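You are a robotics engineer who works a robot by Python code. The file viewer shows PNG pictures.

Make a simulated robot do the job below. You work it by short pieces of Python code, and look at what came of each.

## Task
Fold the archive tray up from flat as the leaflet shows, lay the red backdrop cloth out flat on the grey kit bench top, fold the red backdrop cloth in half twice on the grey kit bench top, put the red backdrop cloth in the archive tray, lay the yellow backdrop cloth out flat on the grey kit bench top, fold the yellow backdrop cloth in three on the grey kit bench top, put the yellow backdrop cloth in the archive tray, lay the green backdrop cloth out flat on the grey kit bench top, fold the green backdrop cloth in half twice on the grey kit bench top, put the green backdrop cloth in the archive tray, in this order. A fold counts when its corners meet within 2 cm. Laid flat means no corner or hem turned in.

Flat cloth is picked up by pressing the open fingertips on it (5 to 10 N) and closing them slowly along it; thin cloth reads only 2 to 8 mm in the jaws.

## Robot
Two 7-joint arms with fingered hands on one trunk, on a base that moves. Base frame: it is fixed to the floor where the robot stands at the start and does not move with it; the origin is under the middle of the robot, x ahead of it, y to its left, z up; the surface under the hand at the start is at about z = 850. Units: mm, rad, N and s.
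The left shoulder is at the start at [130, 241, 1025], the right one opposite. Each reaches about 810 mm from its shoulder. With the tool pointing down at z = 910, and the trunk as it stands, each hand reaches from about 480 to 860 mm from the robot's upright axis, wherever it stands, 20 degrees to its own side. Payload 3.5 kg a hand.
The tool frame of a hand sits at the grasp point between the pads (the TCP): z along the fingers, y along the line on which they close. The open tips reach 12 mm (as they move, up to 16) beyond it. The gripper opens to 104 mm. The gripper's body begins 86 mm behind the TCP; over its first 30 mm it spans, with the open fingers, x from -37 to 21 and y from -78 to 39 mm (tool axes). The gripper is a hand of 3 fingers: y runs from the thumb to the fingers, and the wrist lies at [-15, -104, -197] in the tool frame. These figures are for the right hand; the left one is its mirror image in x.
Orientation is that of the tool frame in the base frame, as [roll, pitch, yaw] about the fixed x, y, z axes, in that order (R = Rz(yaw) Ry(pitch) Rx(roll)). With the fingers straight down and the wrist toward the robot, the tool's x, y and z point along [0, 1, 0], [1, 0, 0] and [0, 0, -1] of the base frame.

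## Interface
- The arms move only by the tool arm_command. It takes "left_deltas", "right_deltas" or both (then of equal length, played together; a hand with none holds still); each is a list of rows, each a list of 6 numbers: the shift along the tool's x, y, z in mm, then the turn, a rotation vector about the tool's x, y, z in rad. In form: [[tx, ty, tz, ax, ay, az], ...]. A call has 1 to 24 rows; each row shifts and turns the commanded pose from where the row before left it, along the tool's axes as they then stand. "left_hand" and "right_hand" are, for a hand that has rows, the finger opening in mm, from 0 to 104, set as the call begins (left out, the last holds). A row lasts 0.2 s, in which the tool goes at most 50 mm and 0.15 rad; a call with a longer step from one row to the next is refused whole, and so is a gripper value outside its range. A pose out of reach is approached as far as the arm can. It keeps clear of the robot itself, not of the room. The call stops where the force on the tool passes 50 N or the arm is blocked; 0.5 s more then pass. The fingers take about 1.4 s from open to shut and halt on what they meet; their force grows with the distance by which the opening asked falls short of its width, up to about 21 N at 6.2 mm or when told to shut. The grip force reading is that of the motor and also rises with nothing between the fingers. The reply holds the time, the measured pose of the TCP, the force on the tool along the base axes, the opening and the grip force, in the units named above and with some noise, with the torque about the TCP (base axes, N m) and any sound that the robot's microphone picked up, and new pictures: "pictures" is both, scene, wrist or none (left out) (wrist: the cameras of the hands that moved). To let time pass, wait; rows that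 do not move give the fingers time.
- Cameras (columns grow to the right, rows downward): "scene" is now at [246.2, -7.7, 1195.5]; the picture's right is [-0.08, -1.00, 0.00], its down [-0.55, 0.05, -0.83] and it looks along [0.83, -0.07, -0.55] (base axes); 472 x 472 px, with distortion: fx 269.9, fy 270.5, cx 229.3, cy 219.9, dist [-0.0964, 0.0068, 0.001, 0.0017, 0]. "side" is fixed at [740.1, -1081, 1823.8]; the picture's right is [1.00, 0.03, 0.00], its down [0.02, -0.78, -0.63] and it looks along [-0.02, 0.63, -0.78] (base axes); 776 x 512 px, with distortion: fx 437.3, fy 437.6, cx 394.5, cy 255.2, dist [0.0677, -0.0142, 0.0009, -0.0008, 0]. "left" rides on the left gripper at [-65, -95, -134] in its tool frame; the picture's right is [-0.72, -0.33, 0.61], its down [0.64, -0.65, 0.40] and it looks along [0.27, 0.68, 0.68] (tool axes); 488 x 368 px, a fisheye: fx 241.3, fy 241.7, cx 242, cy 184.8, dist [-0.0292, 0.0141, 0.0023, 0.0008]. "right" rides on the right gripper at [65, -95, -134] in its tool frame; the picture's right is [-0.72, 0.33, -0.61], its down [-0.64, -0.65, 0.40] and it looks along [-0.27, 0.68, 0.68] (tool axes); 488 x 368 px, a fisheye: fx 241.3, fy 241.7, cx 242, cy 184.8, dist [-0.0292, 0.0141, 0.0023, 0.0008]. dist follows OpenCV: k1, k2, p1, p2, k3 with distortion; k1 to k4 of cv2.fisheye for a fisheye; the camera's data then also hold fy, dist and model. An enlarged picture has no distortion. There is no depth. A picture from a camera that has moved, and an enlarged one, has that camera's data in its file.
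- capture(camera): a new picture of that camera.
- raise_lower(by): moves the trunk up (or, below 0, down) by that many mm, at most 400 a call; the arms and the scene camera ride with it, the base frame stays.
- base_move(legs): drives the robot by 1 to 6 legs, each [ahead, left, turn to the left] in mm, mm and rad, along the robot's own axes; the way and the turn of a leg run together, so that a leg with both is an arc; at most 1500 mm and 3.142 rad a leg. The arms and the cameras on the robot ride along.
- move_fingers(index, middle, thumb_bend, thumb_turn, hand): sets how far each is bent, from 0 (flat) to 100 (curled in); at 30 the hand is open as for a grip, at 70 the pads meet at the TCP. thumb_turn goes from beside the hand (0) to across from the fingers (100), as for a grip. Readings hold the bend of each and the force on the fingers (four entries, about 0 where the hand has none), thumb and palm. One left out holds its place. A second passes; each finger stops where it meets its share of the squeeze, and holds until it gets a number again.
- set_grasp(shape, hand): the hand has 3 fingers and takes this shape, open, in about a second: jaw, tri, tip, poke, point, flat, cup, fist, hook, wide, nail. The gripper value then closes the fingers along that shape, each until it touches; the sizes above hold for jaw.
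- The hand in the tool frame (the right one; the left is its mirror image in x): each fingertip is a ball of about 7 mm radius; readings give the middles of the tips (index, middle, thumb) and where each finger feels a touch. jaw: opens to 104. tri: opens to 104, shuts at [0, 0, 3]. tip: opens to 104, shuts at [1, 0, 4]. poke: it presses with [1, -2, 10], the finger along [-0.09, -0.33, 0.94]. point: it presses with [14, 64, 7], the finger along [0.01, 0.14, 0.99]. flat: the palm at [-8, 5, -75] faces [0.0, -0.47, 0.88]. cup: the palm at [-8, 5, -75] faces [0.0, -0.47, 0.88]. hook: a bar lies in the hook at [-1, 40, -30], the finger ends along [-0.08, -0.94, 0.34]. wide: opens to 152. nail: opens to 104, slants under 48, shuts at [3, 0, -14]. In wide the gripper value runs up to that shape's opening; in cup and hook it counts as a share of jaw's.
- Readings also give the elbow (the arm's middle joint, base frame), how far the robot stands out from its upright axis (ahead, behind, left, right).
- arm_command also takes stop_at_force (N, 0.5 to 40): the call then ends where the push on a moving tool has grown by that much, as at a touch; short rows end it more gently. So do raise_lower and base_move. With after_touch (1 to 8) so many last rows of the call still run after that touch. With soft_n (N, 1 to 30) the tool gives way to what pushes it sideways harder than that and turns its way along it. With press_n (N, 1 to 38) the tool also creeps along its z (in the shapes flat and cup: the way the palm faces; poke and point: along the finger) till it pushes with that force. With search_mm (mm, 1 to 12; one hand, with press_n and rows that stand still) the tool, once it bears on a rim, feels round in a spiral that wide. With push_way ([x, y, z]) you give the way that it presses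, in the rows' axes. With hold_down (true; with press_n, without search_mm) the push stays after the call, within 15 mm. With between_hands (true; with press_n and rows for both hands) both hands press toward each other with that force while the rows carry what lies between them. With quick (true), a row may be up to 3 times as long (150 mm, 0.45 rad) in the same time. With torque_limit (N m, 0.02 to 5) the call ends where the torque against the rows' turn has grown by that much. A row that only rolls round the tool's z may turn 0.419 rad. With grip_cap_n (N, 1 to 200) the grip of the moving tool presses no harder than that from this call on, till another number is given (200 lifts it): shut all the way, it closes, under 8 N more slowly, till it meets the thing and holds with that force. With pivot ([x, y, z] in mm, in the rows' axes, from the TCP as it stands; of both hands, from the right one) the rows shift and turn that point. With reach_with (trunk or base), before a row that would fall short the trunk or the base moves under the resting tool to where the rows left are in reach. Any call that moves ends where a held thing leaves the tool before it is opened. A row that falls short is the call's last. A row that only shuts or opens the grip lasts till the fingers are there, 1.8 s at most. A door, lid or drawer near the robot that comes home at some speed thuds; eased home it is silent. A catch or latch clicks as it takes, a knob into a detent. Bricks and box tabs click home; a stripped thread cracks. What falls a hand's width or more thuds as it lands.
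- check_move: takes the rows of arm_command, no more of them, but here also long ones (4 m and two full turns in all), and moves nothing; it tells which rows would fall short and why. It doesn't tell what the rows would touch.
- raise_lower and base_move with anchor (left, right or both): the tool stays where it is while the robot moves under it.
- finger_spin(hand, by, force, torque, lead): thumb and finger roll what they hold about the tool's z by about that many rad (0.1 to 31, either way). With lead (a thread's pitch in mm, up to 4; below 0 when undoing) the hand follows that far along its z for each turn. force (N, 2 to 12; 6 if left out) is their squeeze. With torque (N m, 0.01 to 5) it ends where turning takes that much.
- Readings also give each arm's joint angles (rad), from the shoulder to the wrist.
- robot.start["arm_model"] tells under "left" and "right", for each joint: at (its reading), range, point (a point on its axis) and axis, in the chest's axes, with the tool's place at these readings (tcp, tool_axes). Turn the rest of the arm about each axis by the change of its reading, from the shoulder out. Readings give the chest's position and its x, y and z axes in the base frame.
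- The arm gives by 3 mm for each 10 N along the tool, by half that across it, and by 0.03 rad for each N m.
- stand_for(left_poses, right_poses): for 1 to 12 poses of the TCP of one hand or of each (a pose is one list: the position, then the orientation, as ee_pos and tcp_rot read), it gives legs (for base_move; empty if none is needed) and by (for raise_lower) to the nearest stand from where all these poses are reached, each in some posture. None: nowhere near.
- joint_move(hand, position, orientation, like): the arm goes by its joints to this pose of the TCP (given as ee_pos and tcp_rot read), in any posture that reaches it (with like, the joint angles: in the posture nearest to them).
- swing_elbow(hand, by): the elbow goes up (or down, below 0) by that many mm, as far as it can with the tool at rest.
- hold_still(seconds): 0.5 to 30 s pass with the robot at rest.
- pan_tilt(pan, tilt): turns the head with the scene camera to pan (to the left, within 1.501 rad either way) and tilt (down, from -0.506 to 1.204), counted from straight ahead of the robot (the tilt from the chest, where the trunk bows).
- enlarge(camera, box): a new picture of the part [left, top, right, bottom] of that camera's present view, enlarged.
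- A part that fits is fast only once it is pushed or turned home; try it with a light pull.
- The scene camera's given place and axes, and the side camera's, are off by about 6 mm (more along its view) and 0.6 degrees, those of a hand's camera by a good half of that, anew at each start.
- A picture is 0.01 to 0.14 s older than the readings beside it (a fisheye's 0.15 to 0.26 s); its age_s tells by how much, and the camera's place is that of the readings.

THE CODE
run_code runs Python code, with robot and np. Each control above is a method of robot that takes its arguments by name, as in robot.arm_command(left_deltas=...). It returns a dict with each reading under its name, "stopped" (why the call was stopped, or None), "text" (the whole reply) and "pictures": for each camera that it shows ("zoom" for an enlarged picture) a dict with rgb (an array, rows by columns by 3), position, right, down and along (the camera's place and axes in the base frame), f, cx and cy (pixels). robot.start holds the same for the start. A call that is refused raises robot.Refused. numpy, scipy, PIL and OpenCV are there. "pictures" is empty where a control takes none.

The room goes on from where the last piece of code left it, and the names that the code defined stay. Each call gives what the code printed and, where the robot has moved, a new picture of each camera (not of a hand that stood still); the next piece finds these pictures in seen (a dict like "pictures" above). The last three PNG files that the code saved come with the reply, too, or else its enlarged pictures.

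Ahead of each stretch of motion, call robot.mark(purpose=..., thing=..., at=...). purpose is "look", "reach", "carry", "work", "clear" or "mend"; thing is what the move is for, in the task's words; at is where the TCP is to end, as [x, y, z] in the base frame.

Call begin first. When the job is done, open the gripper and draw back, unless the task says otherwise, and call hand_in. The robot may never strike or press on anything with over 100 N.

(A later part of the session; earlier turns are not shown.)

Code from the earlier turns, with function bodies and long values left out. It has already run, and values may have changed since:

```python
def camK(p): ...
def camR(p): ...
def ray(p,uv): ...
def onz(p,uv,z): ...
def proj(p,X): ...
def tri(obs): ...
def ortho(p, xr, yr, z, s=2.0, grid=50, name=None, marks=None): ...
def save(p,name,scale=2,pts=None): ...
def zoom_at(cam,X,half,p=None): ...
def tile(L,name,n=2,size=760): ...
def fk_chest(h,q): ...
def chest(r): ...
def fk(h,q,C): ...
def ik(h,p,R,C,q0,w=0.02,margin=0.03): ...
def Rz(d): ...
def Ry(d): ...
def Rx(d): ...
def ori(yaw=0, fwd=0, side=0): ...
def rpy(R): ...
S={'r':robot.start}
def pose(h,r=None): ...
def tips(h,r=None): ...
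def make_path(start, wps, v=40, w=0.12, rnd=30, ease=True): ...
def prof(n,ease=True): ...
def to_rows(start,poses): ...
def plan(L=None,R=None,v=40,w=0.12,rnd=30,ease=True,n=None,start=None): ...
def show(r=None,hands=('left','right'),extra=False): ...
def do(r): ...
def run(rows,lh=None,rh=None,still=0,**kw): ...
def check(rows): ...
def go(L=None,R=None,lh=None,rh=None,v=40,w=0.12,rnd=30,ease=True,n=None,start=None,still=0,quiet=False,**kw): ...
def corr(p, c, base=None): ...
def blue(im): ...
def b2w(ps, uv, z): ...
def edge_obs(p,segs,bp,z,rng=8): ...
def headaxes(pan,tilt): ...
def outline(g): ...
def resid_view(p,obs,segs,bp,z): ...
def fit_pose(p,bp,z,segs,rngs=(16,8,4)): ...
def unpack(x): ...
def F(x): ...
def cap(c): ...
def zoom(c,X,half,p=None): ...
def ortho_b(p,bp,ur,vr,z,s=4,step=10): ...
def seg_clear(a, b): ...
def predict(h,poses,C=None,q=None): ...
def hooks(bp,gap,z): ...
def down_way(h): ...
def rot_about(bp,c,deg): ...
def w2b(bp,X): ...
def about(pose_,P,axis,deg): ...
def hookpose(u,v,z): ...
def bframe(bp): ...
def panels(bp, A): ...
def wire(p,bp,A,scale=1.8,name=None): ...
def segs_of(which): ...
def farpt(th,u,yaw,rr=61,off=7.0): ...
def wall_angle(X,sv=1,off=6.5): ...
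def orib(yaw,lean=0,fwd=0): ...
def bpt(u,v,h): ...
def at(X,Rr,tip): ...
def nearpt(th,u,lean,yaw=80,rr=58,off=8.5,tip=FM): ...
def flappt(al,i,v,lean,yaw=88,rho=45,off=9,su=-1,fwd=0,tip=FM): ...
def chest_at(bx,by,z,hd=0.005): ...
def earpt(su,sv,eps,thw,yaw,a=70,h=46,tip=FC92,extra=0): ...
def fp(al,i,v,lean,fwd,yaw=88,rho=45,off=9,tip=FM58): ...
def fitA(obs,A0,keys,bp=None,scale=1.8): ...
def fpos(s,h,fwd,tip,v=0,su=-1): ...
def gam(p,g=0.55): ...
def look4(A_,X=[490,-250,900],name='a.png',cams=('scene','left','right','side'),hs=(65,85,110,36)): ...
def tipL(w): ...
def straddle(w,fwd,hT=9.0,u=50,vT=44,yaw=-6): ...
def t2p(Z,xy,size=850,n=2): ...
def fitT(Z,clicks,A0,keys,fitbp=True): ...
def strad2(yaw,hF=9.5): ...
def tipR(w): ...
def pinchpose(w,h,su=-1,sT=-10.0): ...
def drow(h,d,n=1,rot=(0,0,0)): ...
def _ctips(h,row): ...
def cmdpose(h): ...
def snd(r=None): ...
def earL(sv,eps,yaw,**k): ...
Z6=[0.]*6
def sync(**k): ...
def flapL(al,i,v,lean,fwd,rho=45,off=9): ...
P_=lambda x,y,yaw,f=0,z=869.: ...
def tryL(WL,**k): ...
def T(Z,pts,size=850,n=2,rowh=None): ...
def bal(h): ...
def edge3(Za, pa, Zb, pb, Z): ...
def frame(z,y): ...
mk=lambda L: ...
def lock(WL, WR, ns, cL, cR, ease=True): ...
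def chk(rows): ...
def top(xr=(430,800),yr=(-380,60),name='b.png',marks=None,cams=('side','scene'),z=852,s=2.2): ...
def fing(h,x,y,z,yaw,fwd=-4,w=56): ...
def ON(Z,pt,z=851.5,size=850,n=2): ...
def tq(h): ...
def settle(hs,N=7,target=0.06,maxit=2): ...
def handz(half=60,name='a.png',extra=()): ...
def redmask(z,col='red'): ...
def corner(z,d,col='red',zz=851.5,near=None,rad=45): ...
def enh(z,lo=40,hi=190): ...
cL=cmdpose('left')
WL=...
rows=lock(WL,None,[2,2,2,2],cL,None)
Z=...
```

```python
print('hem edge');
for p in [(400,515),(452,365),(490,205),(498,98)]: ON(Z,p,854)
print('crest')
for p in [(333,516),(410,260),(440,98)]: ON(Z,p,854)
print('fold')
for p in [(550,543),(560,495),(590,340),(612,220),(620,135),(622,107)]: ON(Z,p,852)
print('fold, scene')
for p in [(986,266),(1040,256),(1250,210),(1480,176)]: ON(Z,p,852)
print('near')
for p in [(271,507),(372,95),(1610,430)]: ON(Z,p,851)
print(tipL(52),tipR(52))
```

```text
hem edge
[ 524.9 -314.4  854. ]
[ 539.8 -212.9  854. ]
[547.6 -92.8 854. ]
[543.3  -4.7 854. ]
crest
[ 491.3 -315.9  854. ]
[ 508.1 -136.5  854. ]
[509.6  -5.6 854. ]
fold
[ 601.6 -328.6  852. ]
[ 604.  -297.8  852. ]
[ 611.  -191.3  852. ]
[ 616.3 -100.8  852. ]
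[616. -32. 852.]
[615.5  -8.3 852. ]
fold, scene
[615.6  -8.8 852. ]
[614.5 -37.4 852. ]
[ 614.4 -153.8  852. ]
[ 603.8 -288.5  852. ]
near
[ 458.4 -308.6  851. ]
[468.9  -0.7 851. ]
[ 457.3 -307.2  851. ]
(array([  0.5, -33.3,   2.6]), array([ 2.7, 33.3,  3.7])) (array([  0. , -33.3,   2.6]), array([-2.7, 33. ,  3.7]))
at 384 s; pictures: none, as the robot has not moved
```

```python
cL,cR=cmdpose('left'),cmdpose('right')
WL=mk([(480,-44,896,0,-6),(570,-34,890,-1,-2),(588.5,-32,876,-1,-1),(588.5,-32,865,-1,-1)])
WR=mk([(500,-279,890,0,-6),(562,-299,890,-3,-2),(576.5,-301,876,-4,-1),(576.5,-301,865,-4,-1)])
rows=lock(WL,WR,[2,3,2,2],cL,cR)
print(predict('right',WR))
if chk(rows):
    robot.mark(purpose='mend',thing='red backdrop cloth (lift it by its fold so the hem drops open)',at=[588.5,-32,863])
    run(rows,52,52)
    settle(['left','right'])
    show(S['r'],extra=True)
    Z=handz(90,extra=[zoom('side',(575,-300,860),24),zoom('side',(585,-30,860),24)])
```

```text
right [ 500. -279.  890.] err 0.0 0.0 q [0.45, 0.6, -0.78, 2.17, 0.28, -1.61, 0.93] elbow [ 259.  -513.2 1023.2] wrist [ 416.7 -294.2 1097.1] leaflet 194
right [ 562. -299.  890.] err 0.0 0.0 q [0.53, 0.59, -0.74, 2.0, 0.27, -1.49, 0.89] elbow [ 277.7 -509.1 1030.3] wrist [ 463.8 -309.  1090.7] leaflet 172
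right [ 576.5 -301.   876. ] err 0.0 0.0 q [0.53, 0.57, -0.75, 1.92, 0.24, -1.42, 0.9] elbow [ 279.3 -503.8 1027.8] wrist [ 474.6 -309.1 1075. ] leaflet 170
right [ 576.5 -301.   865. ] err 0.0 0.0 q [0.52, 0.56, -0.76, 1.9, 0.22, -1.39, 0.9] elbow [ 276.3 -502.6 1025.4] wrist [ 474.6 -309.1 1064. ] leaflet 170
[ 0.5  0.6 -0.8  1.9  0.2 -1.4  0.9]
9 rows [(np.float64(36.3), np.float64(0.028)), (np.float64(27.7), np.float64(0.035))] every row is in reach
left fingertips at the last pose, as now bent (base frame): [[617.0, -38.0, 860.0], [618.0, -21.0, 861.0], [558.0, -31.0, 862.0]]
right fingertips at the last pose, as now bent (base frame): [[606.0, -297.0, 861.0], [605.0, -314.0, 861.0], [547.0, -299.0, 863.0]]
{'left': (np.float64(0.01), 7.6), 'right': (np.float64(0.028), 6.5)}
t 388.0 stopped: None base [95.3, -116.8, 0.001]
  left [589.  -31.6 861.3] z [-0. -0. -1.] y [ 1. -0. -0.] F [-0.8, 0.7, 7.6] w 52.0 g 0.0 ff [2.8, 1.0, 0.0, 0.0, 0.0, 0.1]
    q [1.382, 0.45, -1.894, 1.73, 0.543, -1.141, 1.646] elbow [413.3, 230.4, 1172.8] tips [[621.9, -38.2, 856.3], [622.3, -21.4, 857.3], [555.2, -29.9, 859.0]]
  right [ 579.1 -299.3  861.6] z [-0. -0. -1.] y [ 1.  -0.1 -0. ] F [-1.1, -1.1, 6.5] w 52.3 g 0.0 ff [3.0, 0.5, 0.0, 0.0, 0.1, 0.0]
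    q [0.506, 0.55, -0.754, 1.885, 0.202, -1.381, 0.892] elbow [276.2, -500.6, 1022.2] tips [[612.1, -295.2, 857.0], [611.3, -312.6, 857.8], [544.3, -296.4, 858.7]]
   left_mean force : [-0.5, 0.69, 5.69]
   left_touch : [[-9.5, 34.9, 11.4], [8.3, 32.8, 12.1], None]
   right_mean force : [0.24, -0.38, 5.06]
   right_touch : [[10.1, 35.0, 12.7], [-6.4, 32.6, 12.3], None]
   left joints allow a turn about the tool's z of : [0.873, -2.094]
   right joints allow a turn about the tool's z of : [1.571, -3.491]
at 388 s; pictures: scene, right, left, side, a.png
```

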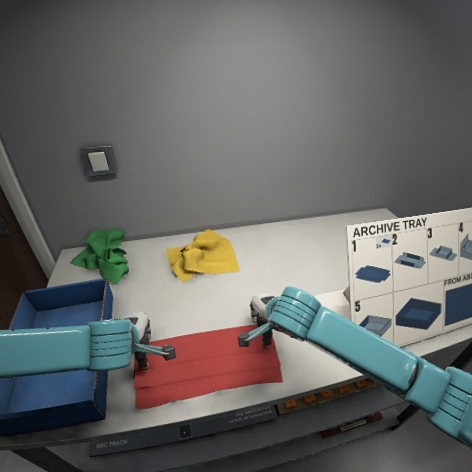

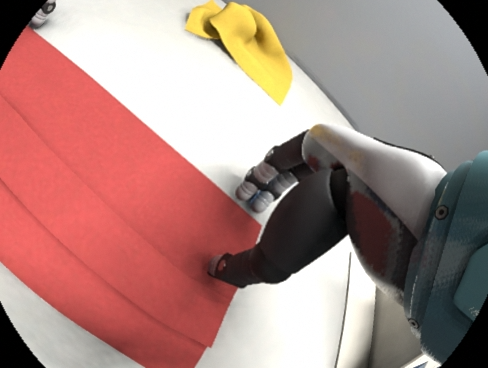

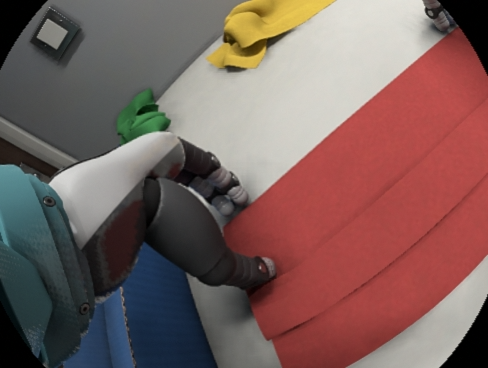

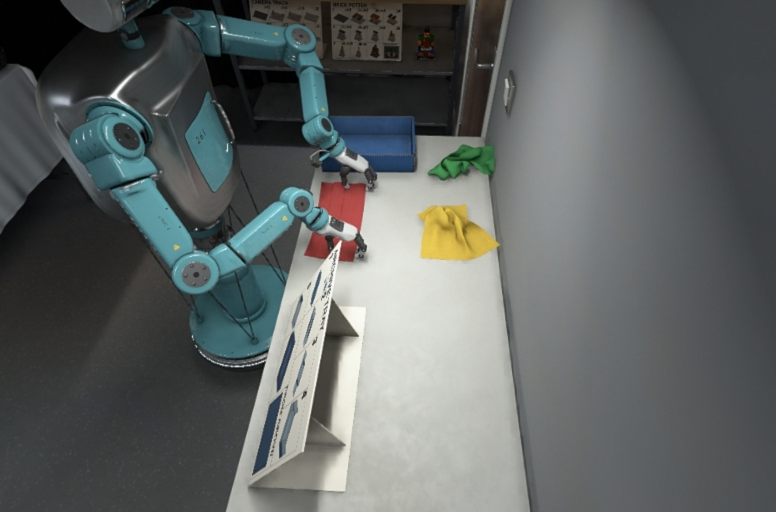

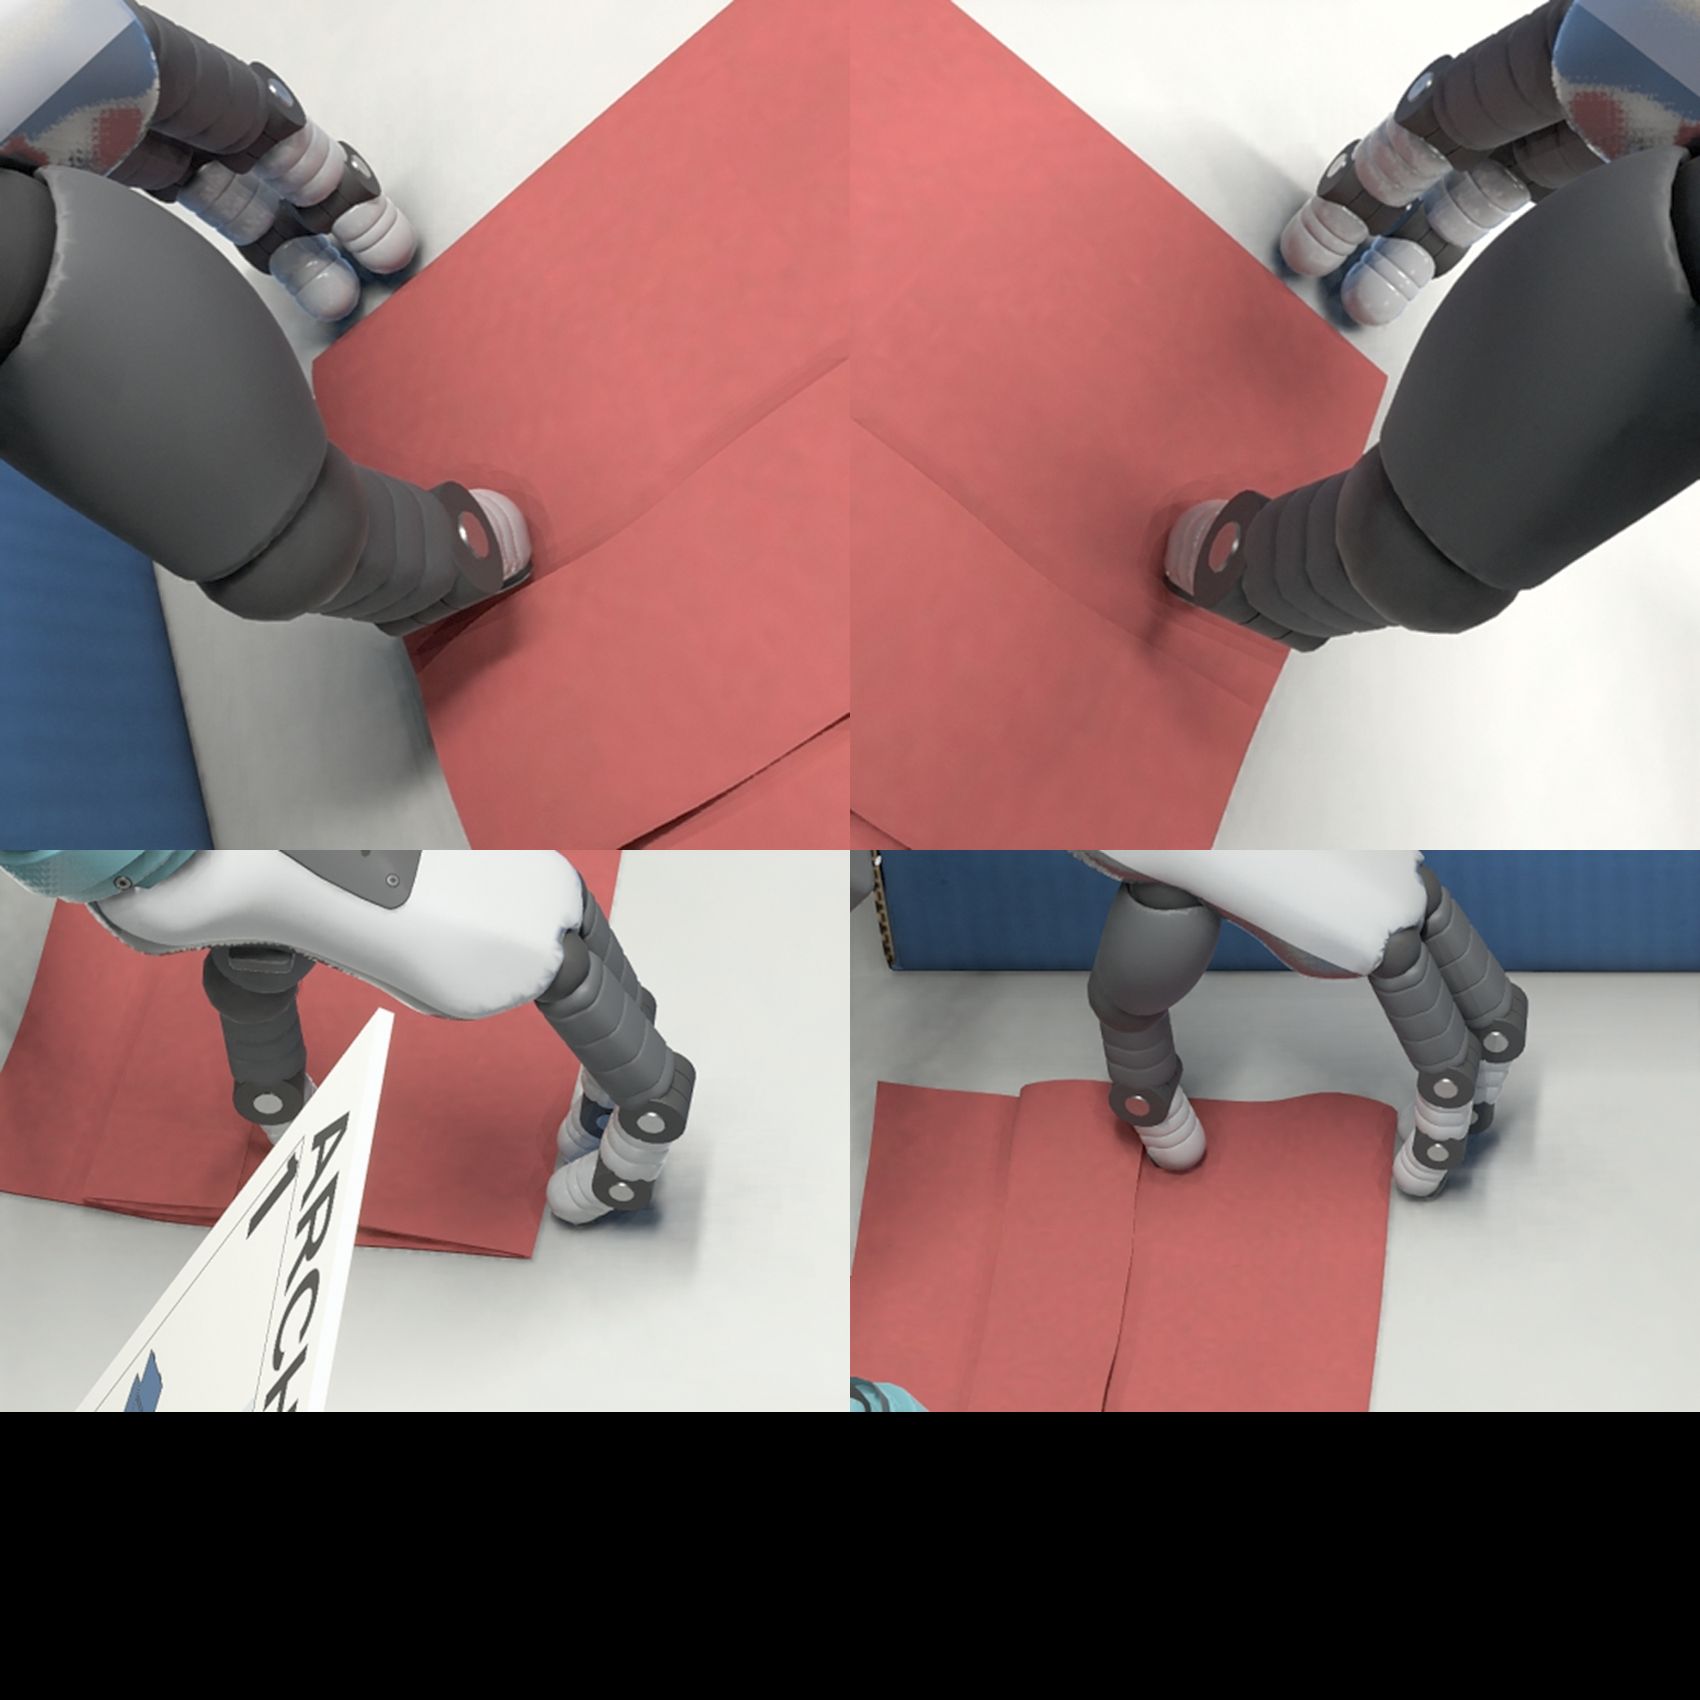

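```python
def pinch(hs,n=8):
    k={h+'_deltas':[Z6]*n for h in hs};k.update({h+'_hand':0 for h in hs})
    do(robot.arm_command(**k,grip_cap_n=7.5,press_n=7))
    print({h:(round(S['r'][h+'_gripper_width'],1) if h+'_gripper_width' in S['r'] else None) for h in hs})
    k={h+'_deltas':[Z6]*4 for h in hs};k.update({h+'_hand':0 for h in hs})
    do(robot.arm_command(**k,grip_cap_n=200,press_n=5))
pinch(['left','right'])
show(S['r'],extra=True)
Z=handz(90,extra=[zoom('side',(575,-300,860),24),zoom('side',(585,-30,860),24)])
```

```text
{'left': None, 'right': None}
t 391.9 stopped: None base [95.4, -116.8, 0.001]
  left [590.  -32.9 863.2] z [-0. -0. -1.] y [ 1. -0. -0.] F [0.7, -0.6, 6.4] w 0.0 g 20.9 ff [0.0, 0.0, 0.1, 0.0, 0.1, 0.1]
    q [1.381, 0.45, -1.89, 1.73, 0.546, -1.145, 1.642] elbow [413.3, 230.4, 1172.8] tips [[589.0, -40.0, 860.6], [590.3, -22.2, 859.0], [574.3, -32.9, 860.3]]
  right [ 576.5 -299.5  860.4] z [-0.  0. -1.] y [ 1.  -0.1 -0. ] F [-0.3, 0.9, 5.3] w 0.2 g 21.0 ff [0.0, 2.8, 0.0, 0.0, 0.0, 0.0]
    q [0.504, 0.548, -0.754, 1.887, 0.206, -1.384, 0.892] elbow [274.0, -498.7, 1022.6] tips [[576.9, -292.6, 857.2], [575.5, -312.4, 856.0], [561.3, -297.9, 857.7]]
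   left_mean force : [-0.17, -0.46, 5.22]
   right_mean force : [-0.78, 1.06, 4.77]
   right_touch : [None, [-8.7, -1.0, 12.2], None]
   left joints allow a turn about the tool's z of : [0.873, -2.094]
   right joints allow a turn about the tool's z of : [1.571, -3.491]
at 392 s; pictures: scene, right, left, side, a.png
```

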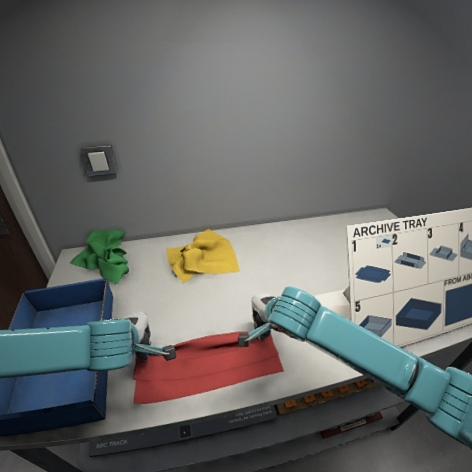

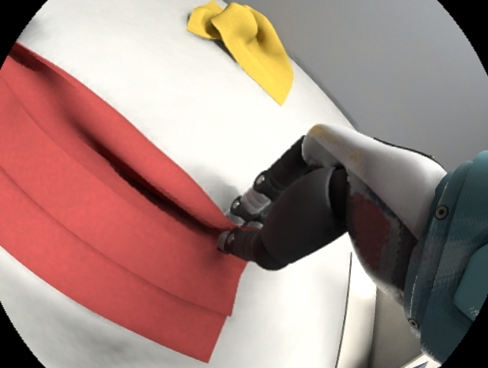

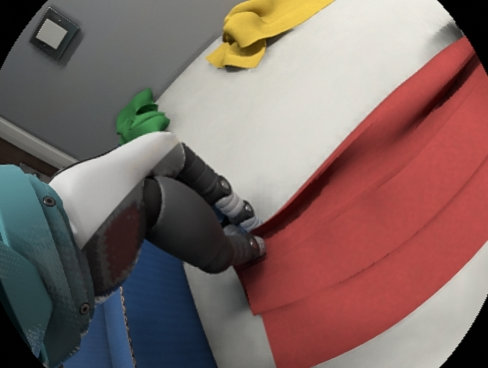

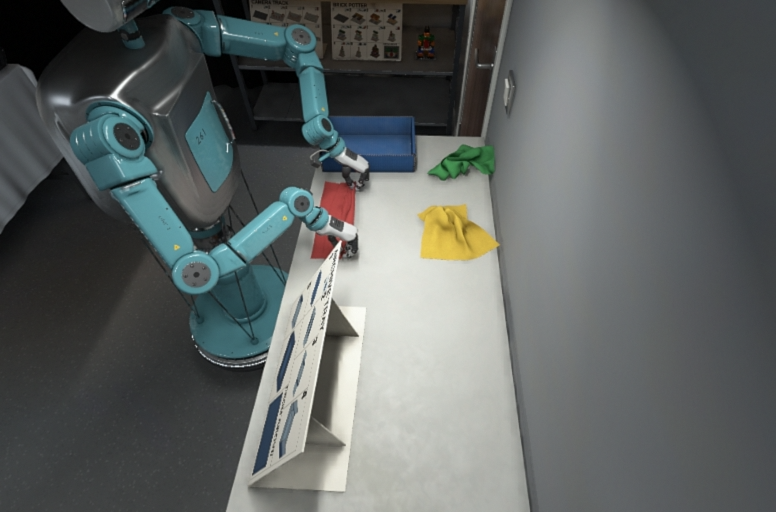

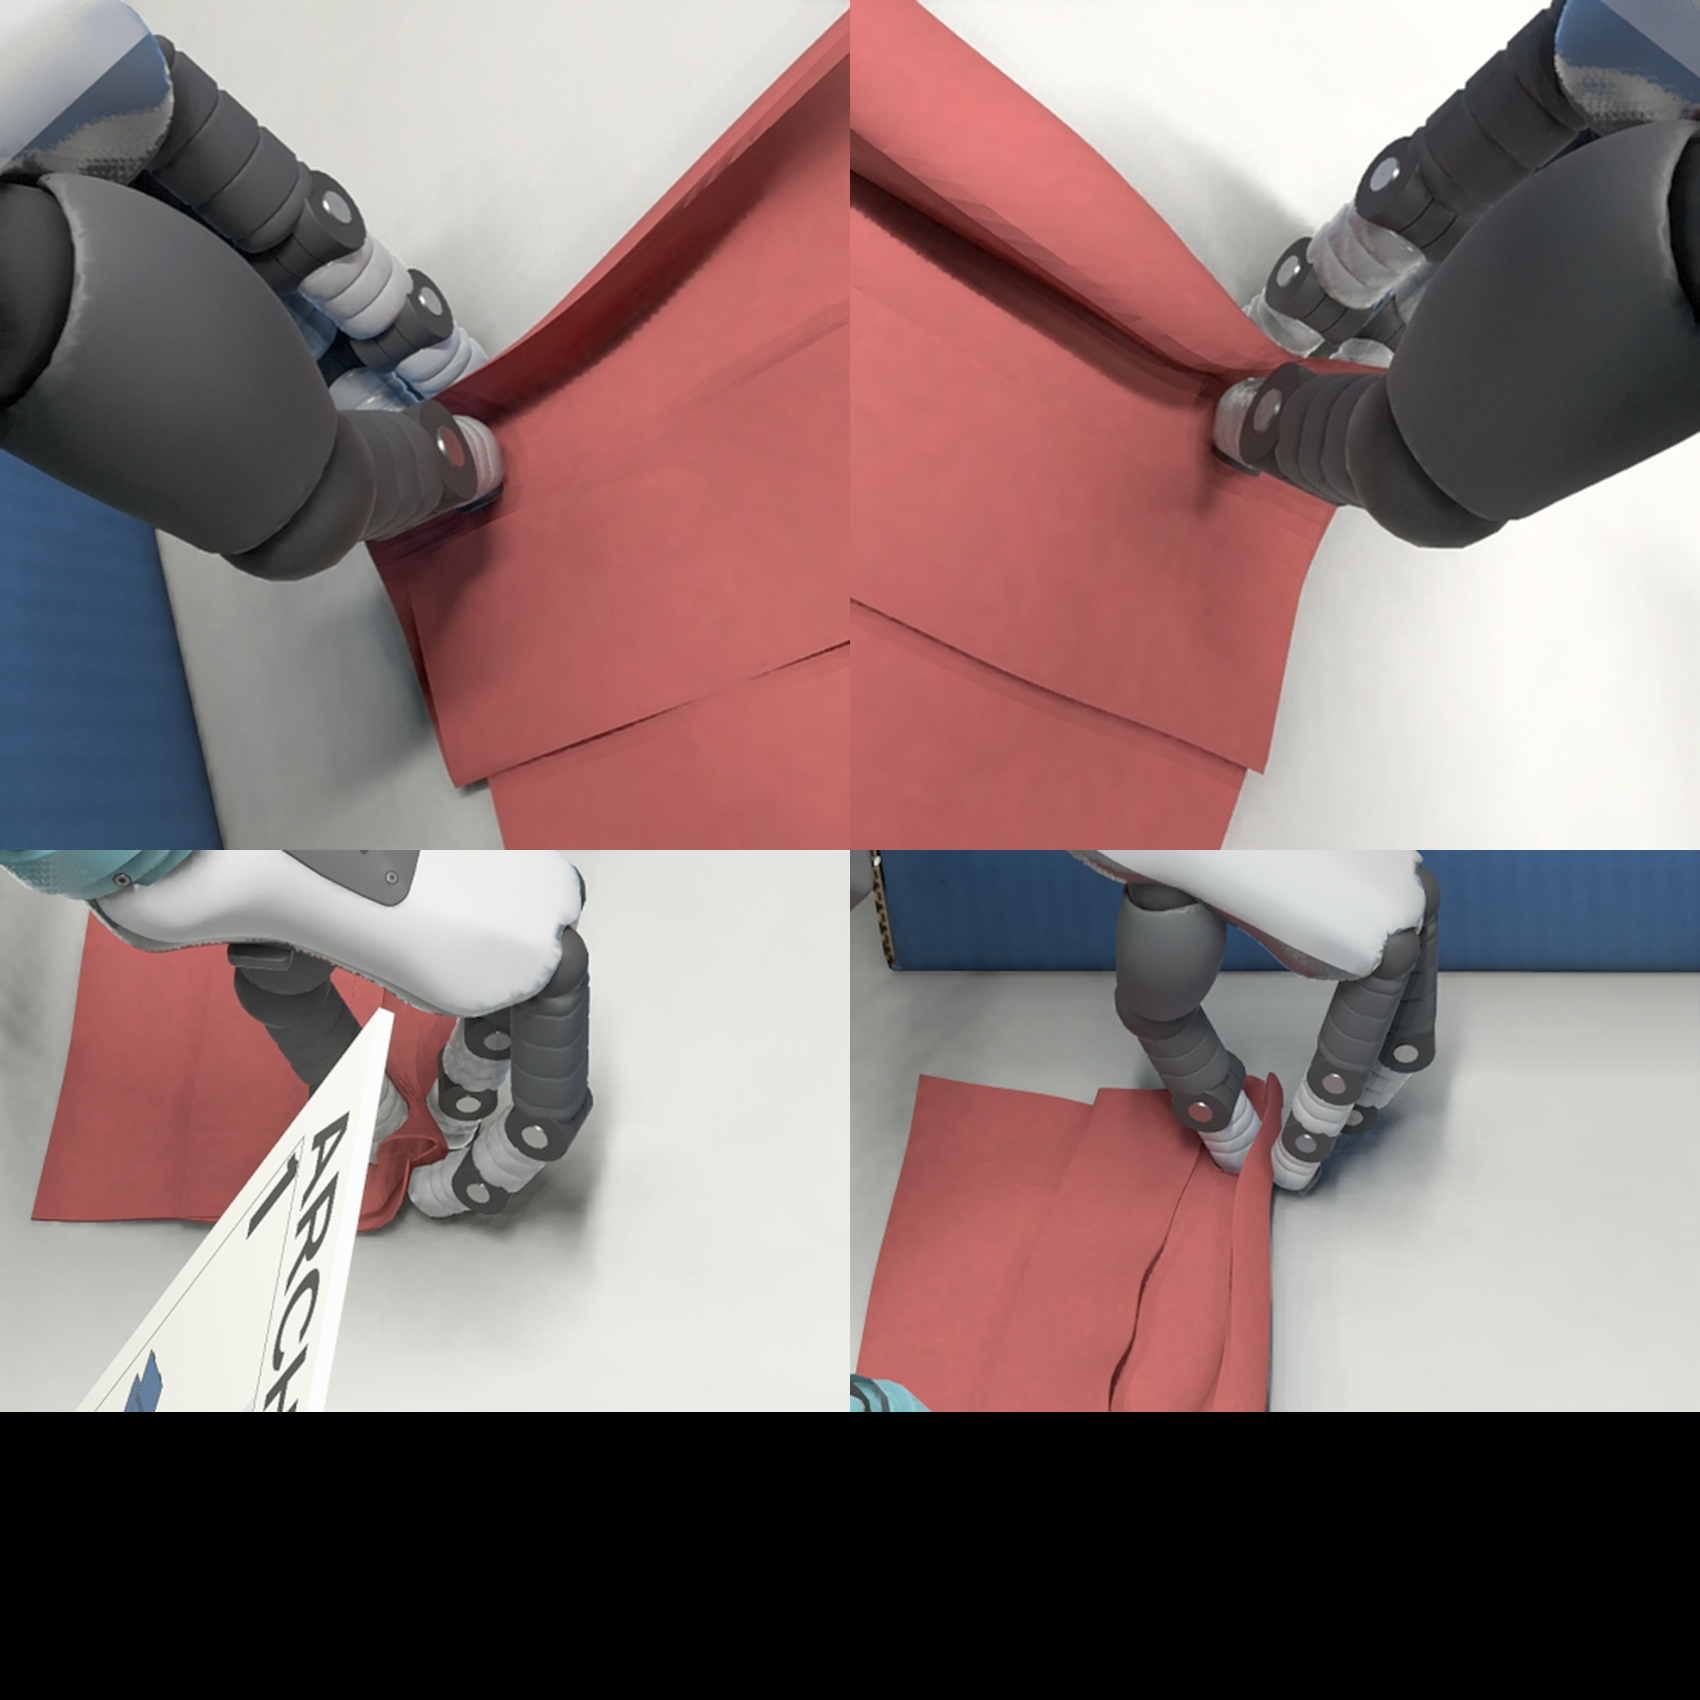

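```python
cL,cR=cmdpose('left'),cmdpose('right')
WL=mk([(586,-31,890,-1,0),(565,-30,950,0,4),(545,-29,1000,0,6)])
WR=mk([(575,-300,890,-3,0),(560,-300,950,-1,4),(545,-299,1000,0,6)])
rows=lock(WL,WR,[3,3,3],cL,cR)
if chk(rows):
    robot.mark(purpose='mend',thing='red backdrop cloth (lift it by its fold so the hem drops open)',at=[545,-29,1000])
    run(rows)
    show(S['r'],extra=True)
    Z=[zoom('side',(545,-160,930),70),zoom('scene',(545,-160,930),130),zoom('right',(545,-200,930),150),zoom('left',(545,-120,930),150)]
    tile([z['rgb'] for z in Z],'a.png',2,850)
```

```text
9 rows [(np.float64(23.4), np.float64(0.029)), (np.float64(22.6), np.float64(0.031))] every row is in reach
left fingertips at the last pose, as now bent (base frame): [[545.0, -35.0, 997.0], [546.0, -18.0, 996.0], [530.0, -29.0, 995.0]]
right fingertips at the last pose, as now bent (base frame): [[545.0, -292.0, 997.0], [545.0, -312.0, 996.0], [530.0, -298.0, 996.0]]
t 394.4 stopped: None base [95.4, -116.8, 0.001]
  left [545.7 -30.9 999.7] z [ 0.1 -0.  -1. ] y [1.  0.  0.1] F [-0.7, -1.6, 0.2] w 0.0 g 21.0 ff [0.0, 0.0, 0.1, 0.0, 0.0, 0.1]
    q [1.597, 0.559, -1.784, 2.185, 0.641, -1.497, 1.74] elbow [412.8, 260.9, 1236.8] tips [[545.2, -38.0, 997.0], [546.0, -19.2, 996.2], [530.5, -31.2, 995.0]]
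  right [ 542.9 -298.7 1000.5] z [ 0.1 -0.  -1. ] y [ 1.  -0.   0.1] F [0.7, 0.4, -0.1] w 0.2 g 21.0 ff [0.1, 0.0, 0.0, 0.1, 0.1, 0.0]
    q [0.604, 0.637, -0.656, 2.314, 0.326, -1.714, 0.883] elbow [294.3, -526.9, 1051.7] tips [[543.2, -291.8, 997.3], [544.1, -311.2, 996.7], [529.8, -297.5, 996.8]]
   left joints allow a turn about the tool's z of : [1.047, -1.396]
   right joints allow a turn about the tool's z of : [0.349, -4.189]
at 396 s; pictures: scene, right, left, side, a.png
```

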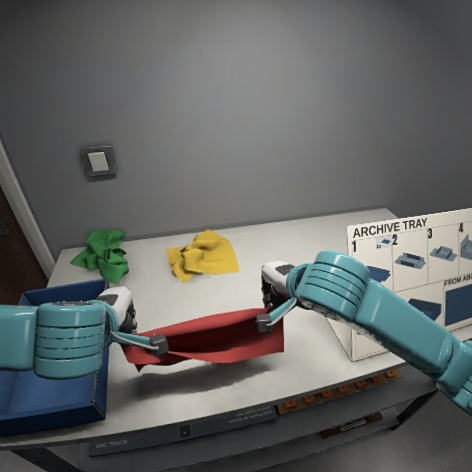

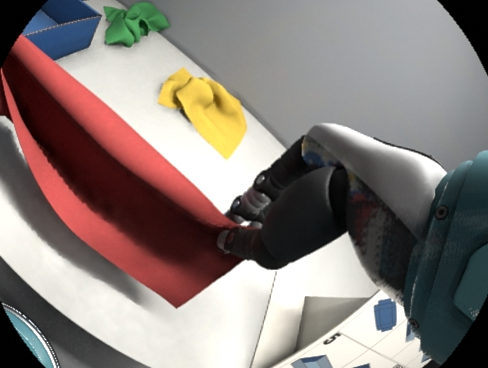

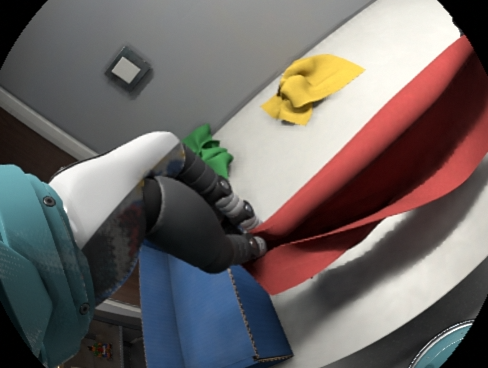

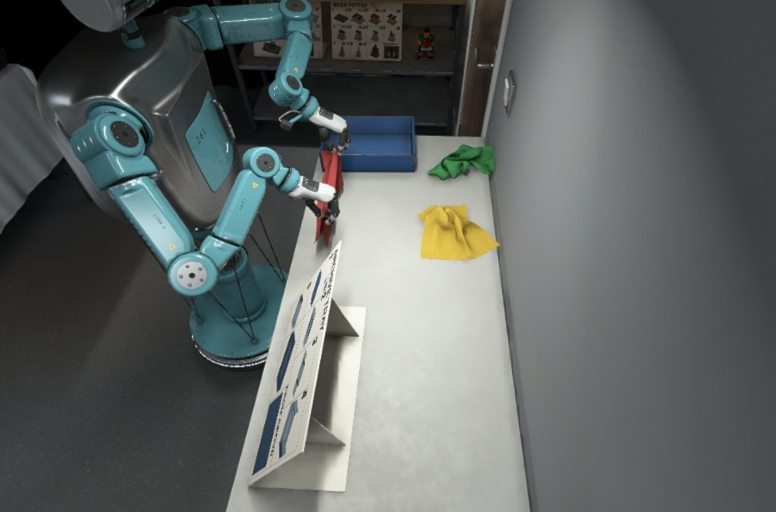

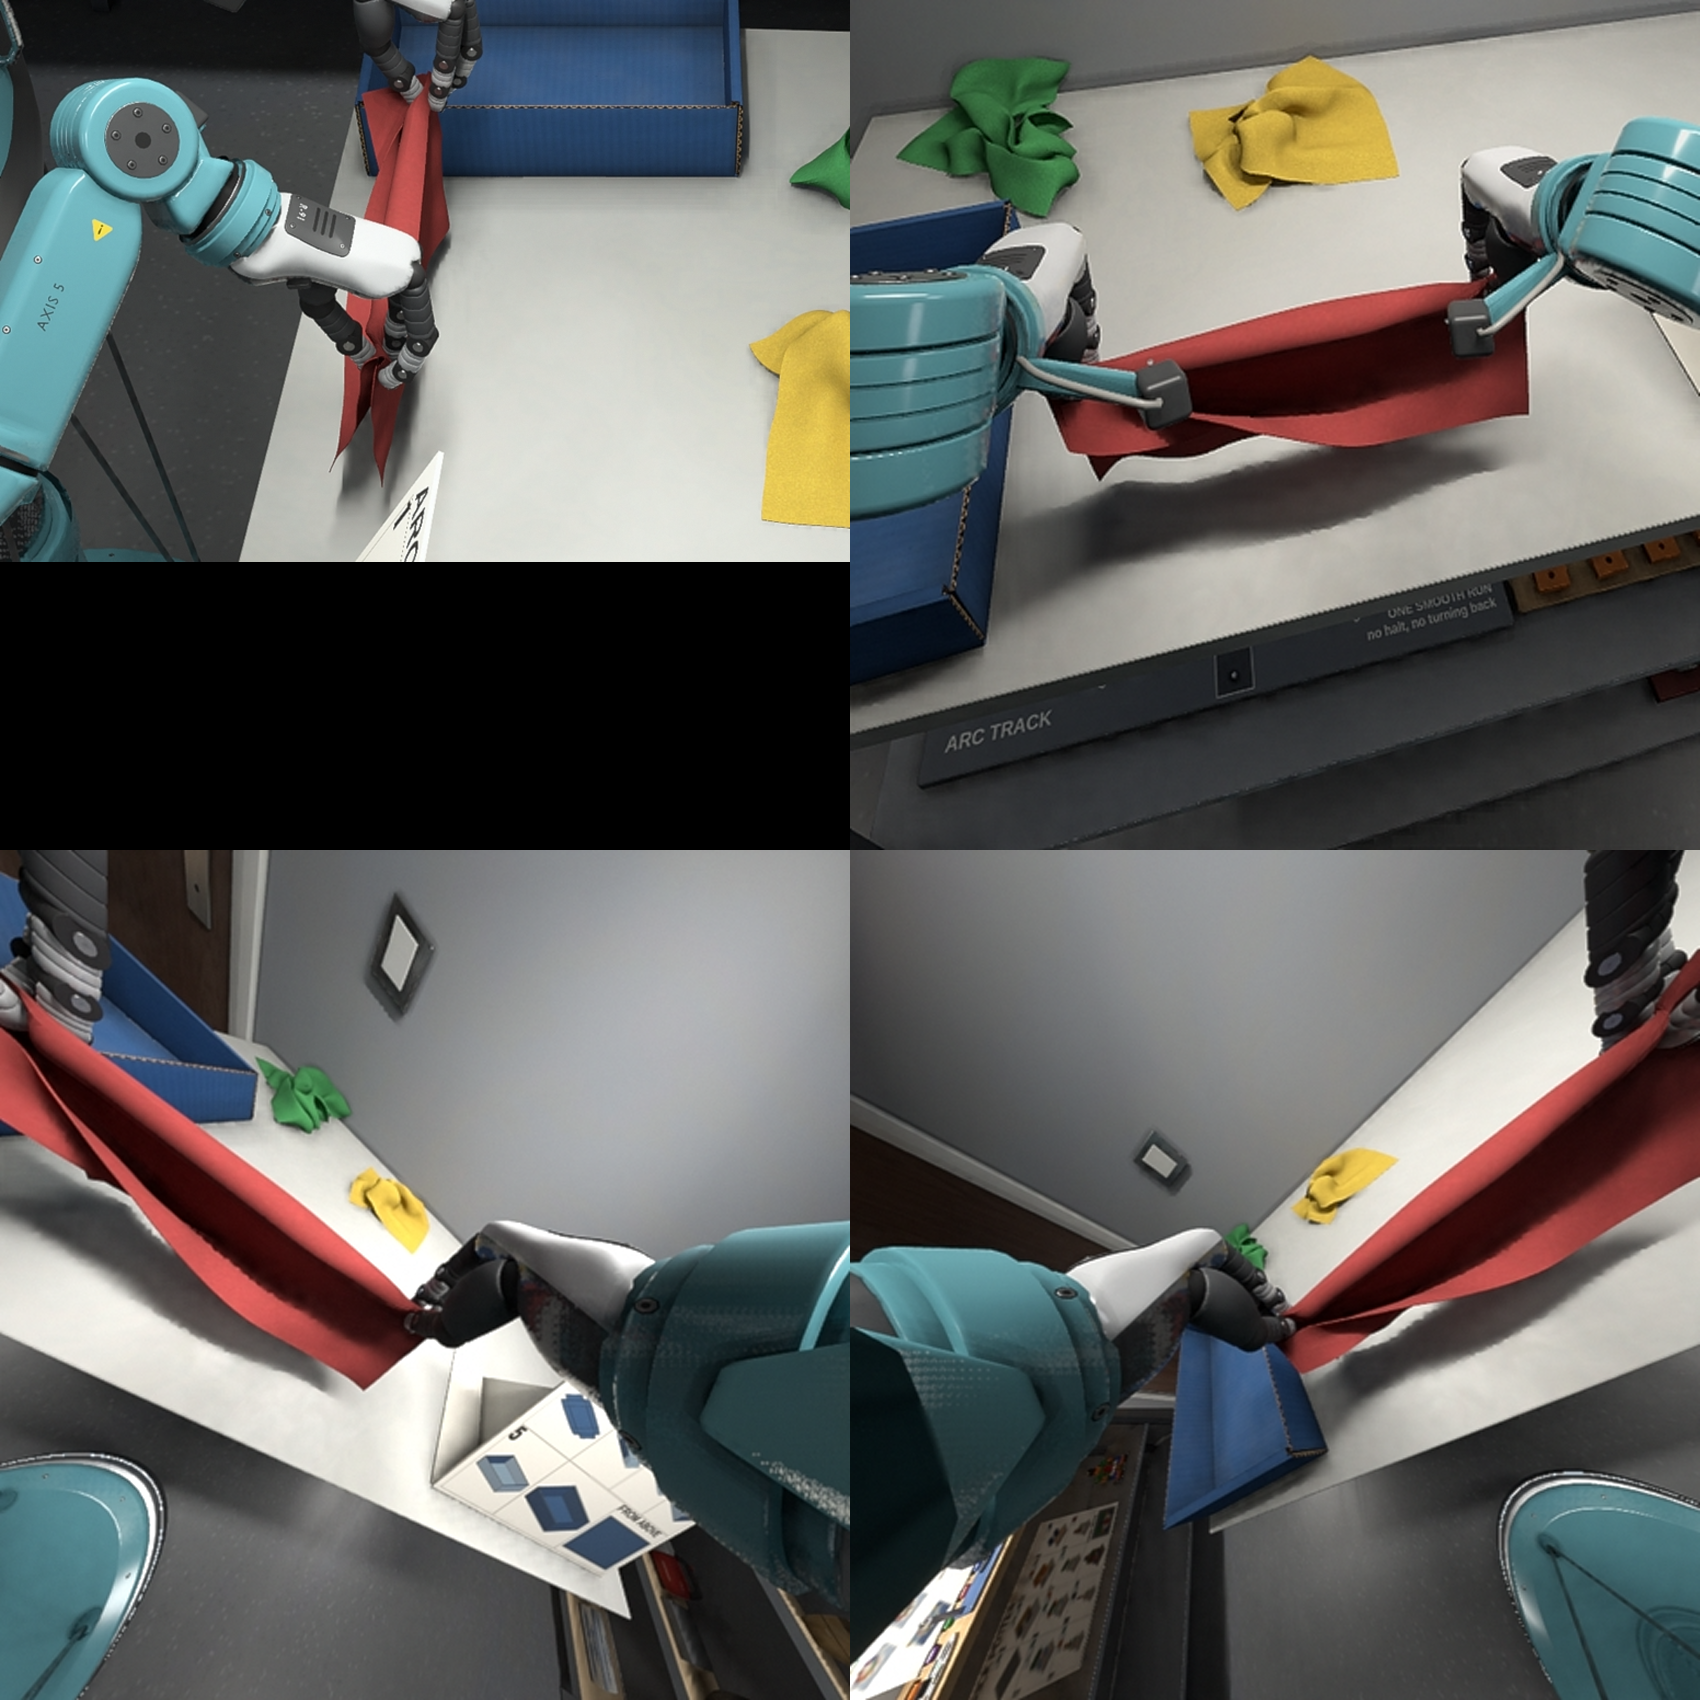

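```python
Z=[zoom('side',(535,-40,955),30),zoom('side',(535,-300,950),30),zoom('right',(535,-30,960),50),zoom('left',pose('left')[0],70),zoom('scene',(535,-30,950),50),zoom('left',(535,-300,950),50)]
tile([gam(z,0.8) for z in Z],'a.png',2,850)
```

```text
at 396 s; pictures: none, as the robot has not moved
```

View a.png

```text
The path a.png is not an absolute path, it should start with `/`. Maybe you meant /a.png?
```

```python
import os;print(os.getcwd())
tile([gam(z,0.8) for z in Z[:4]],'a.png',2,850)
tile([gam(z,0.8) for z in Z[4:]],'d.png',2,850)
```

```text
/workdir/runs/start0
at 396 s; pictures: a.png, d.png
```

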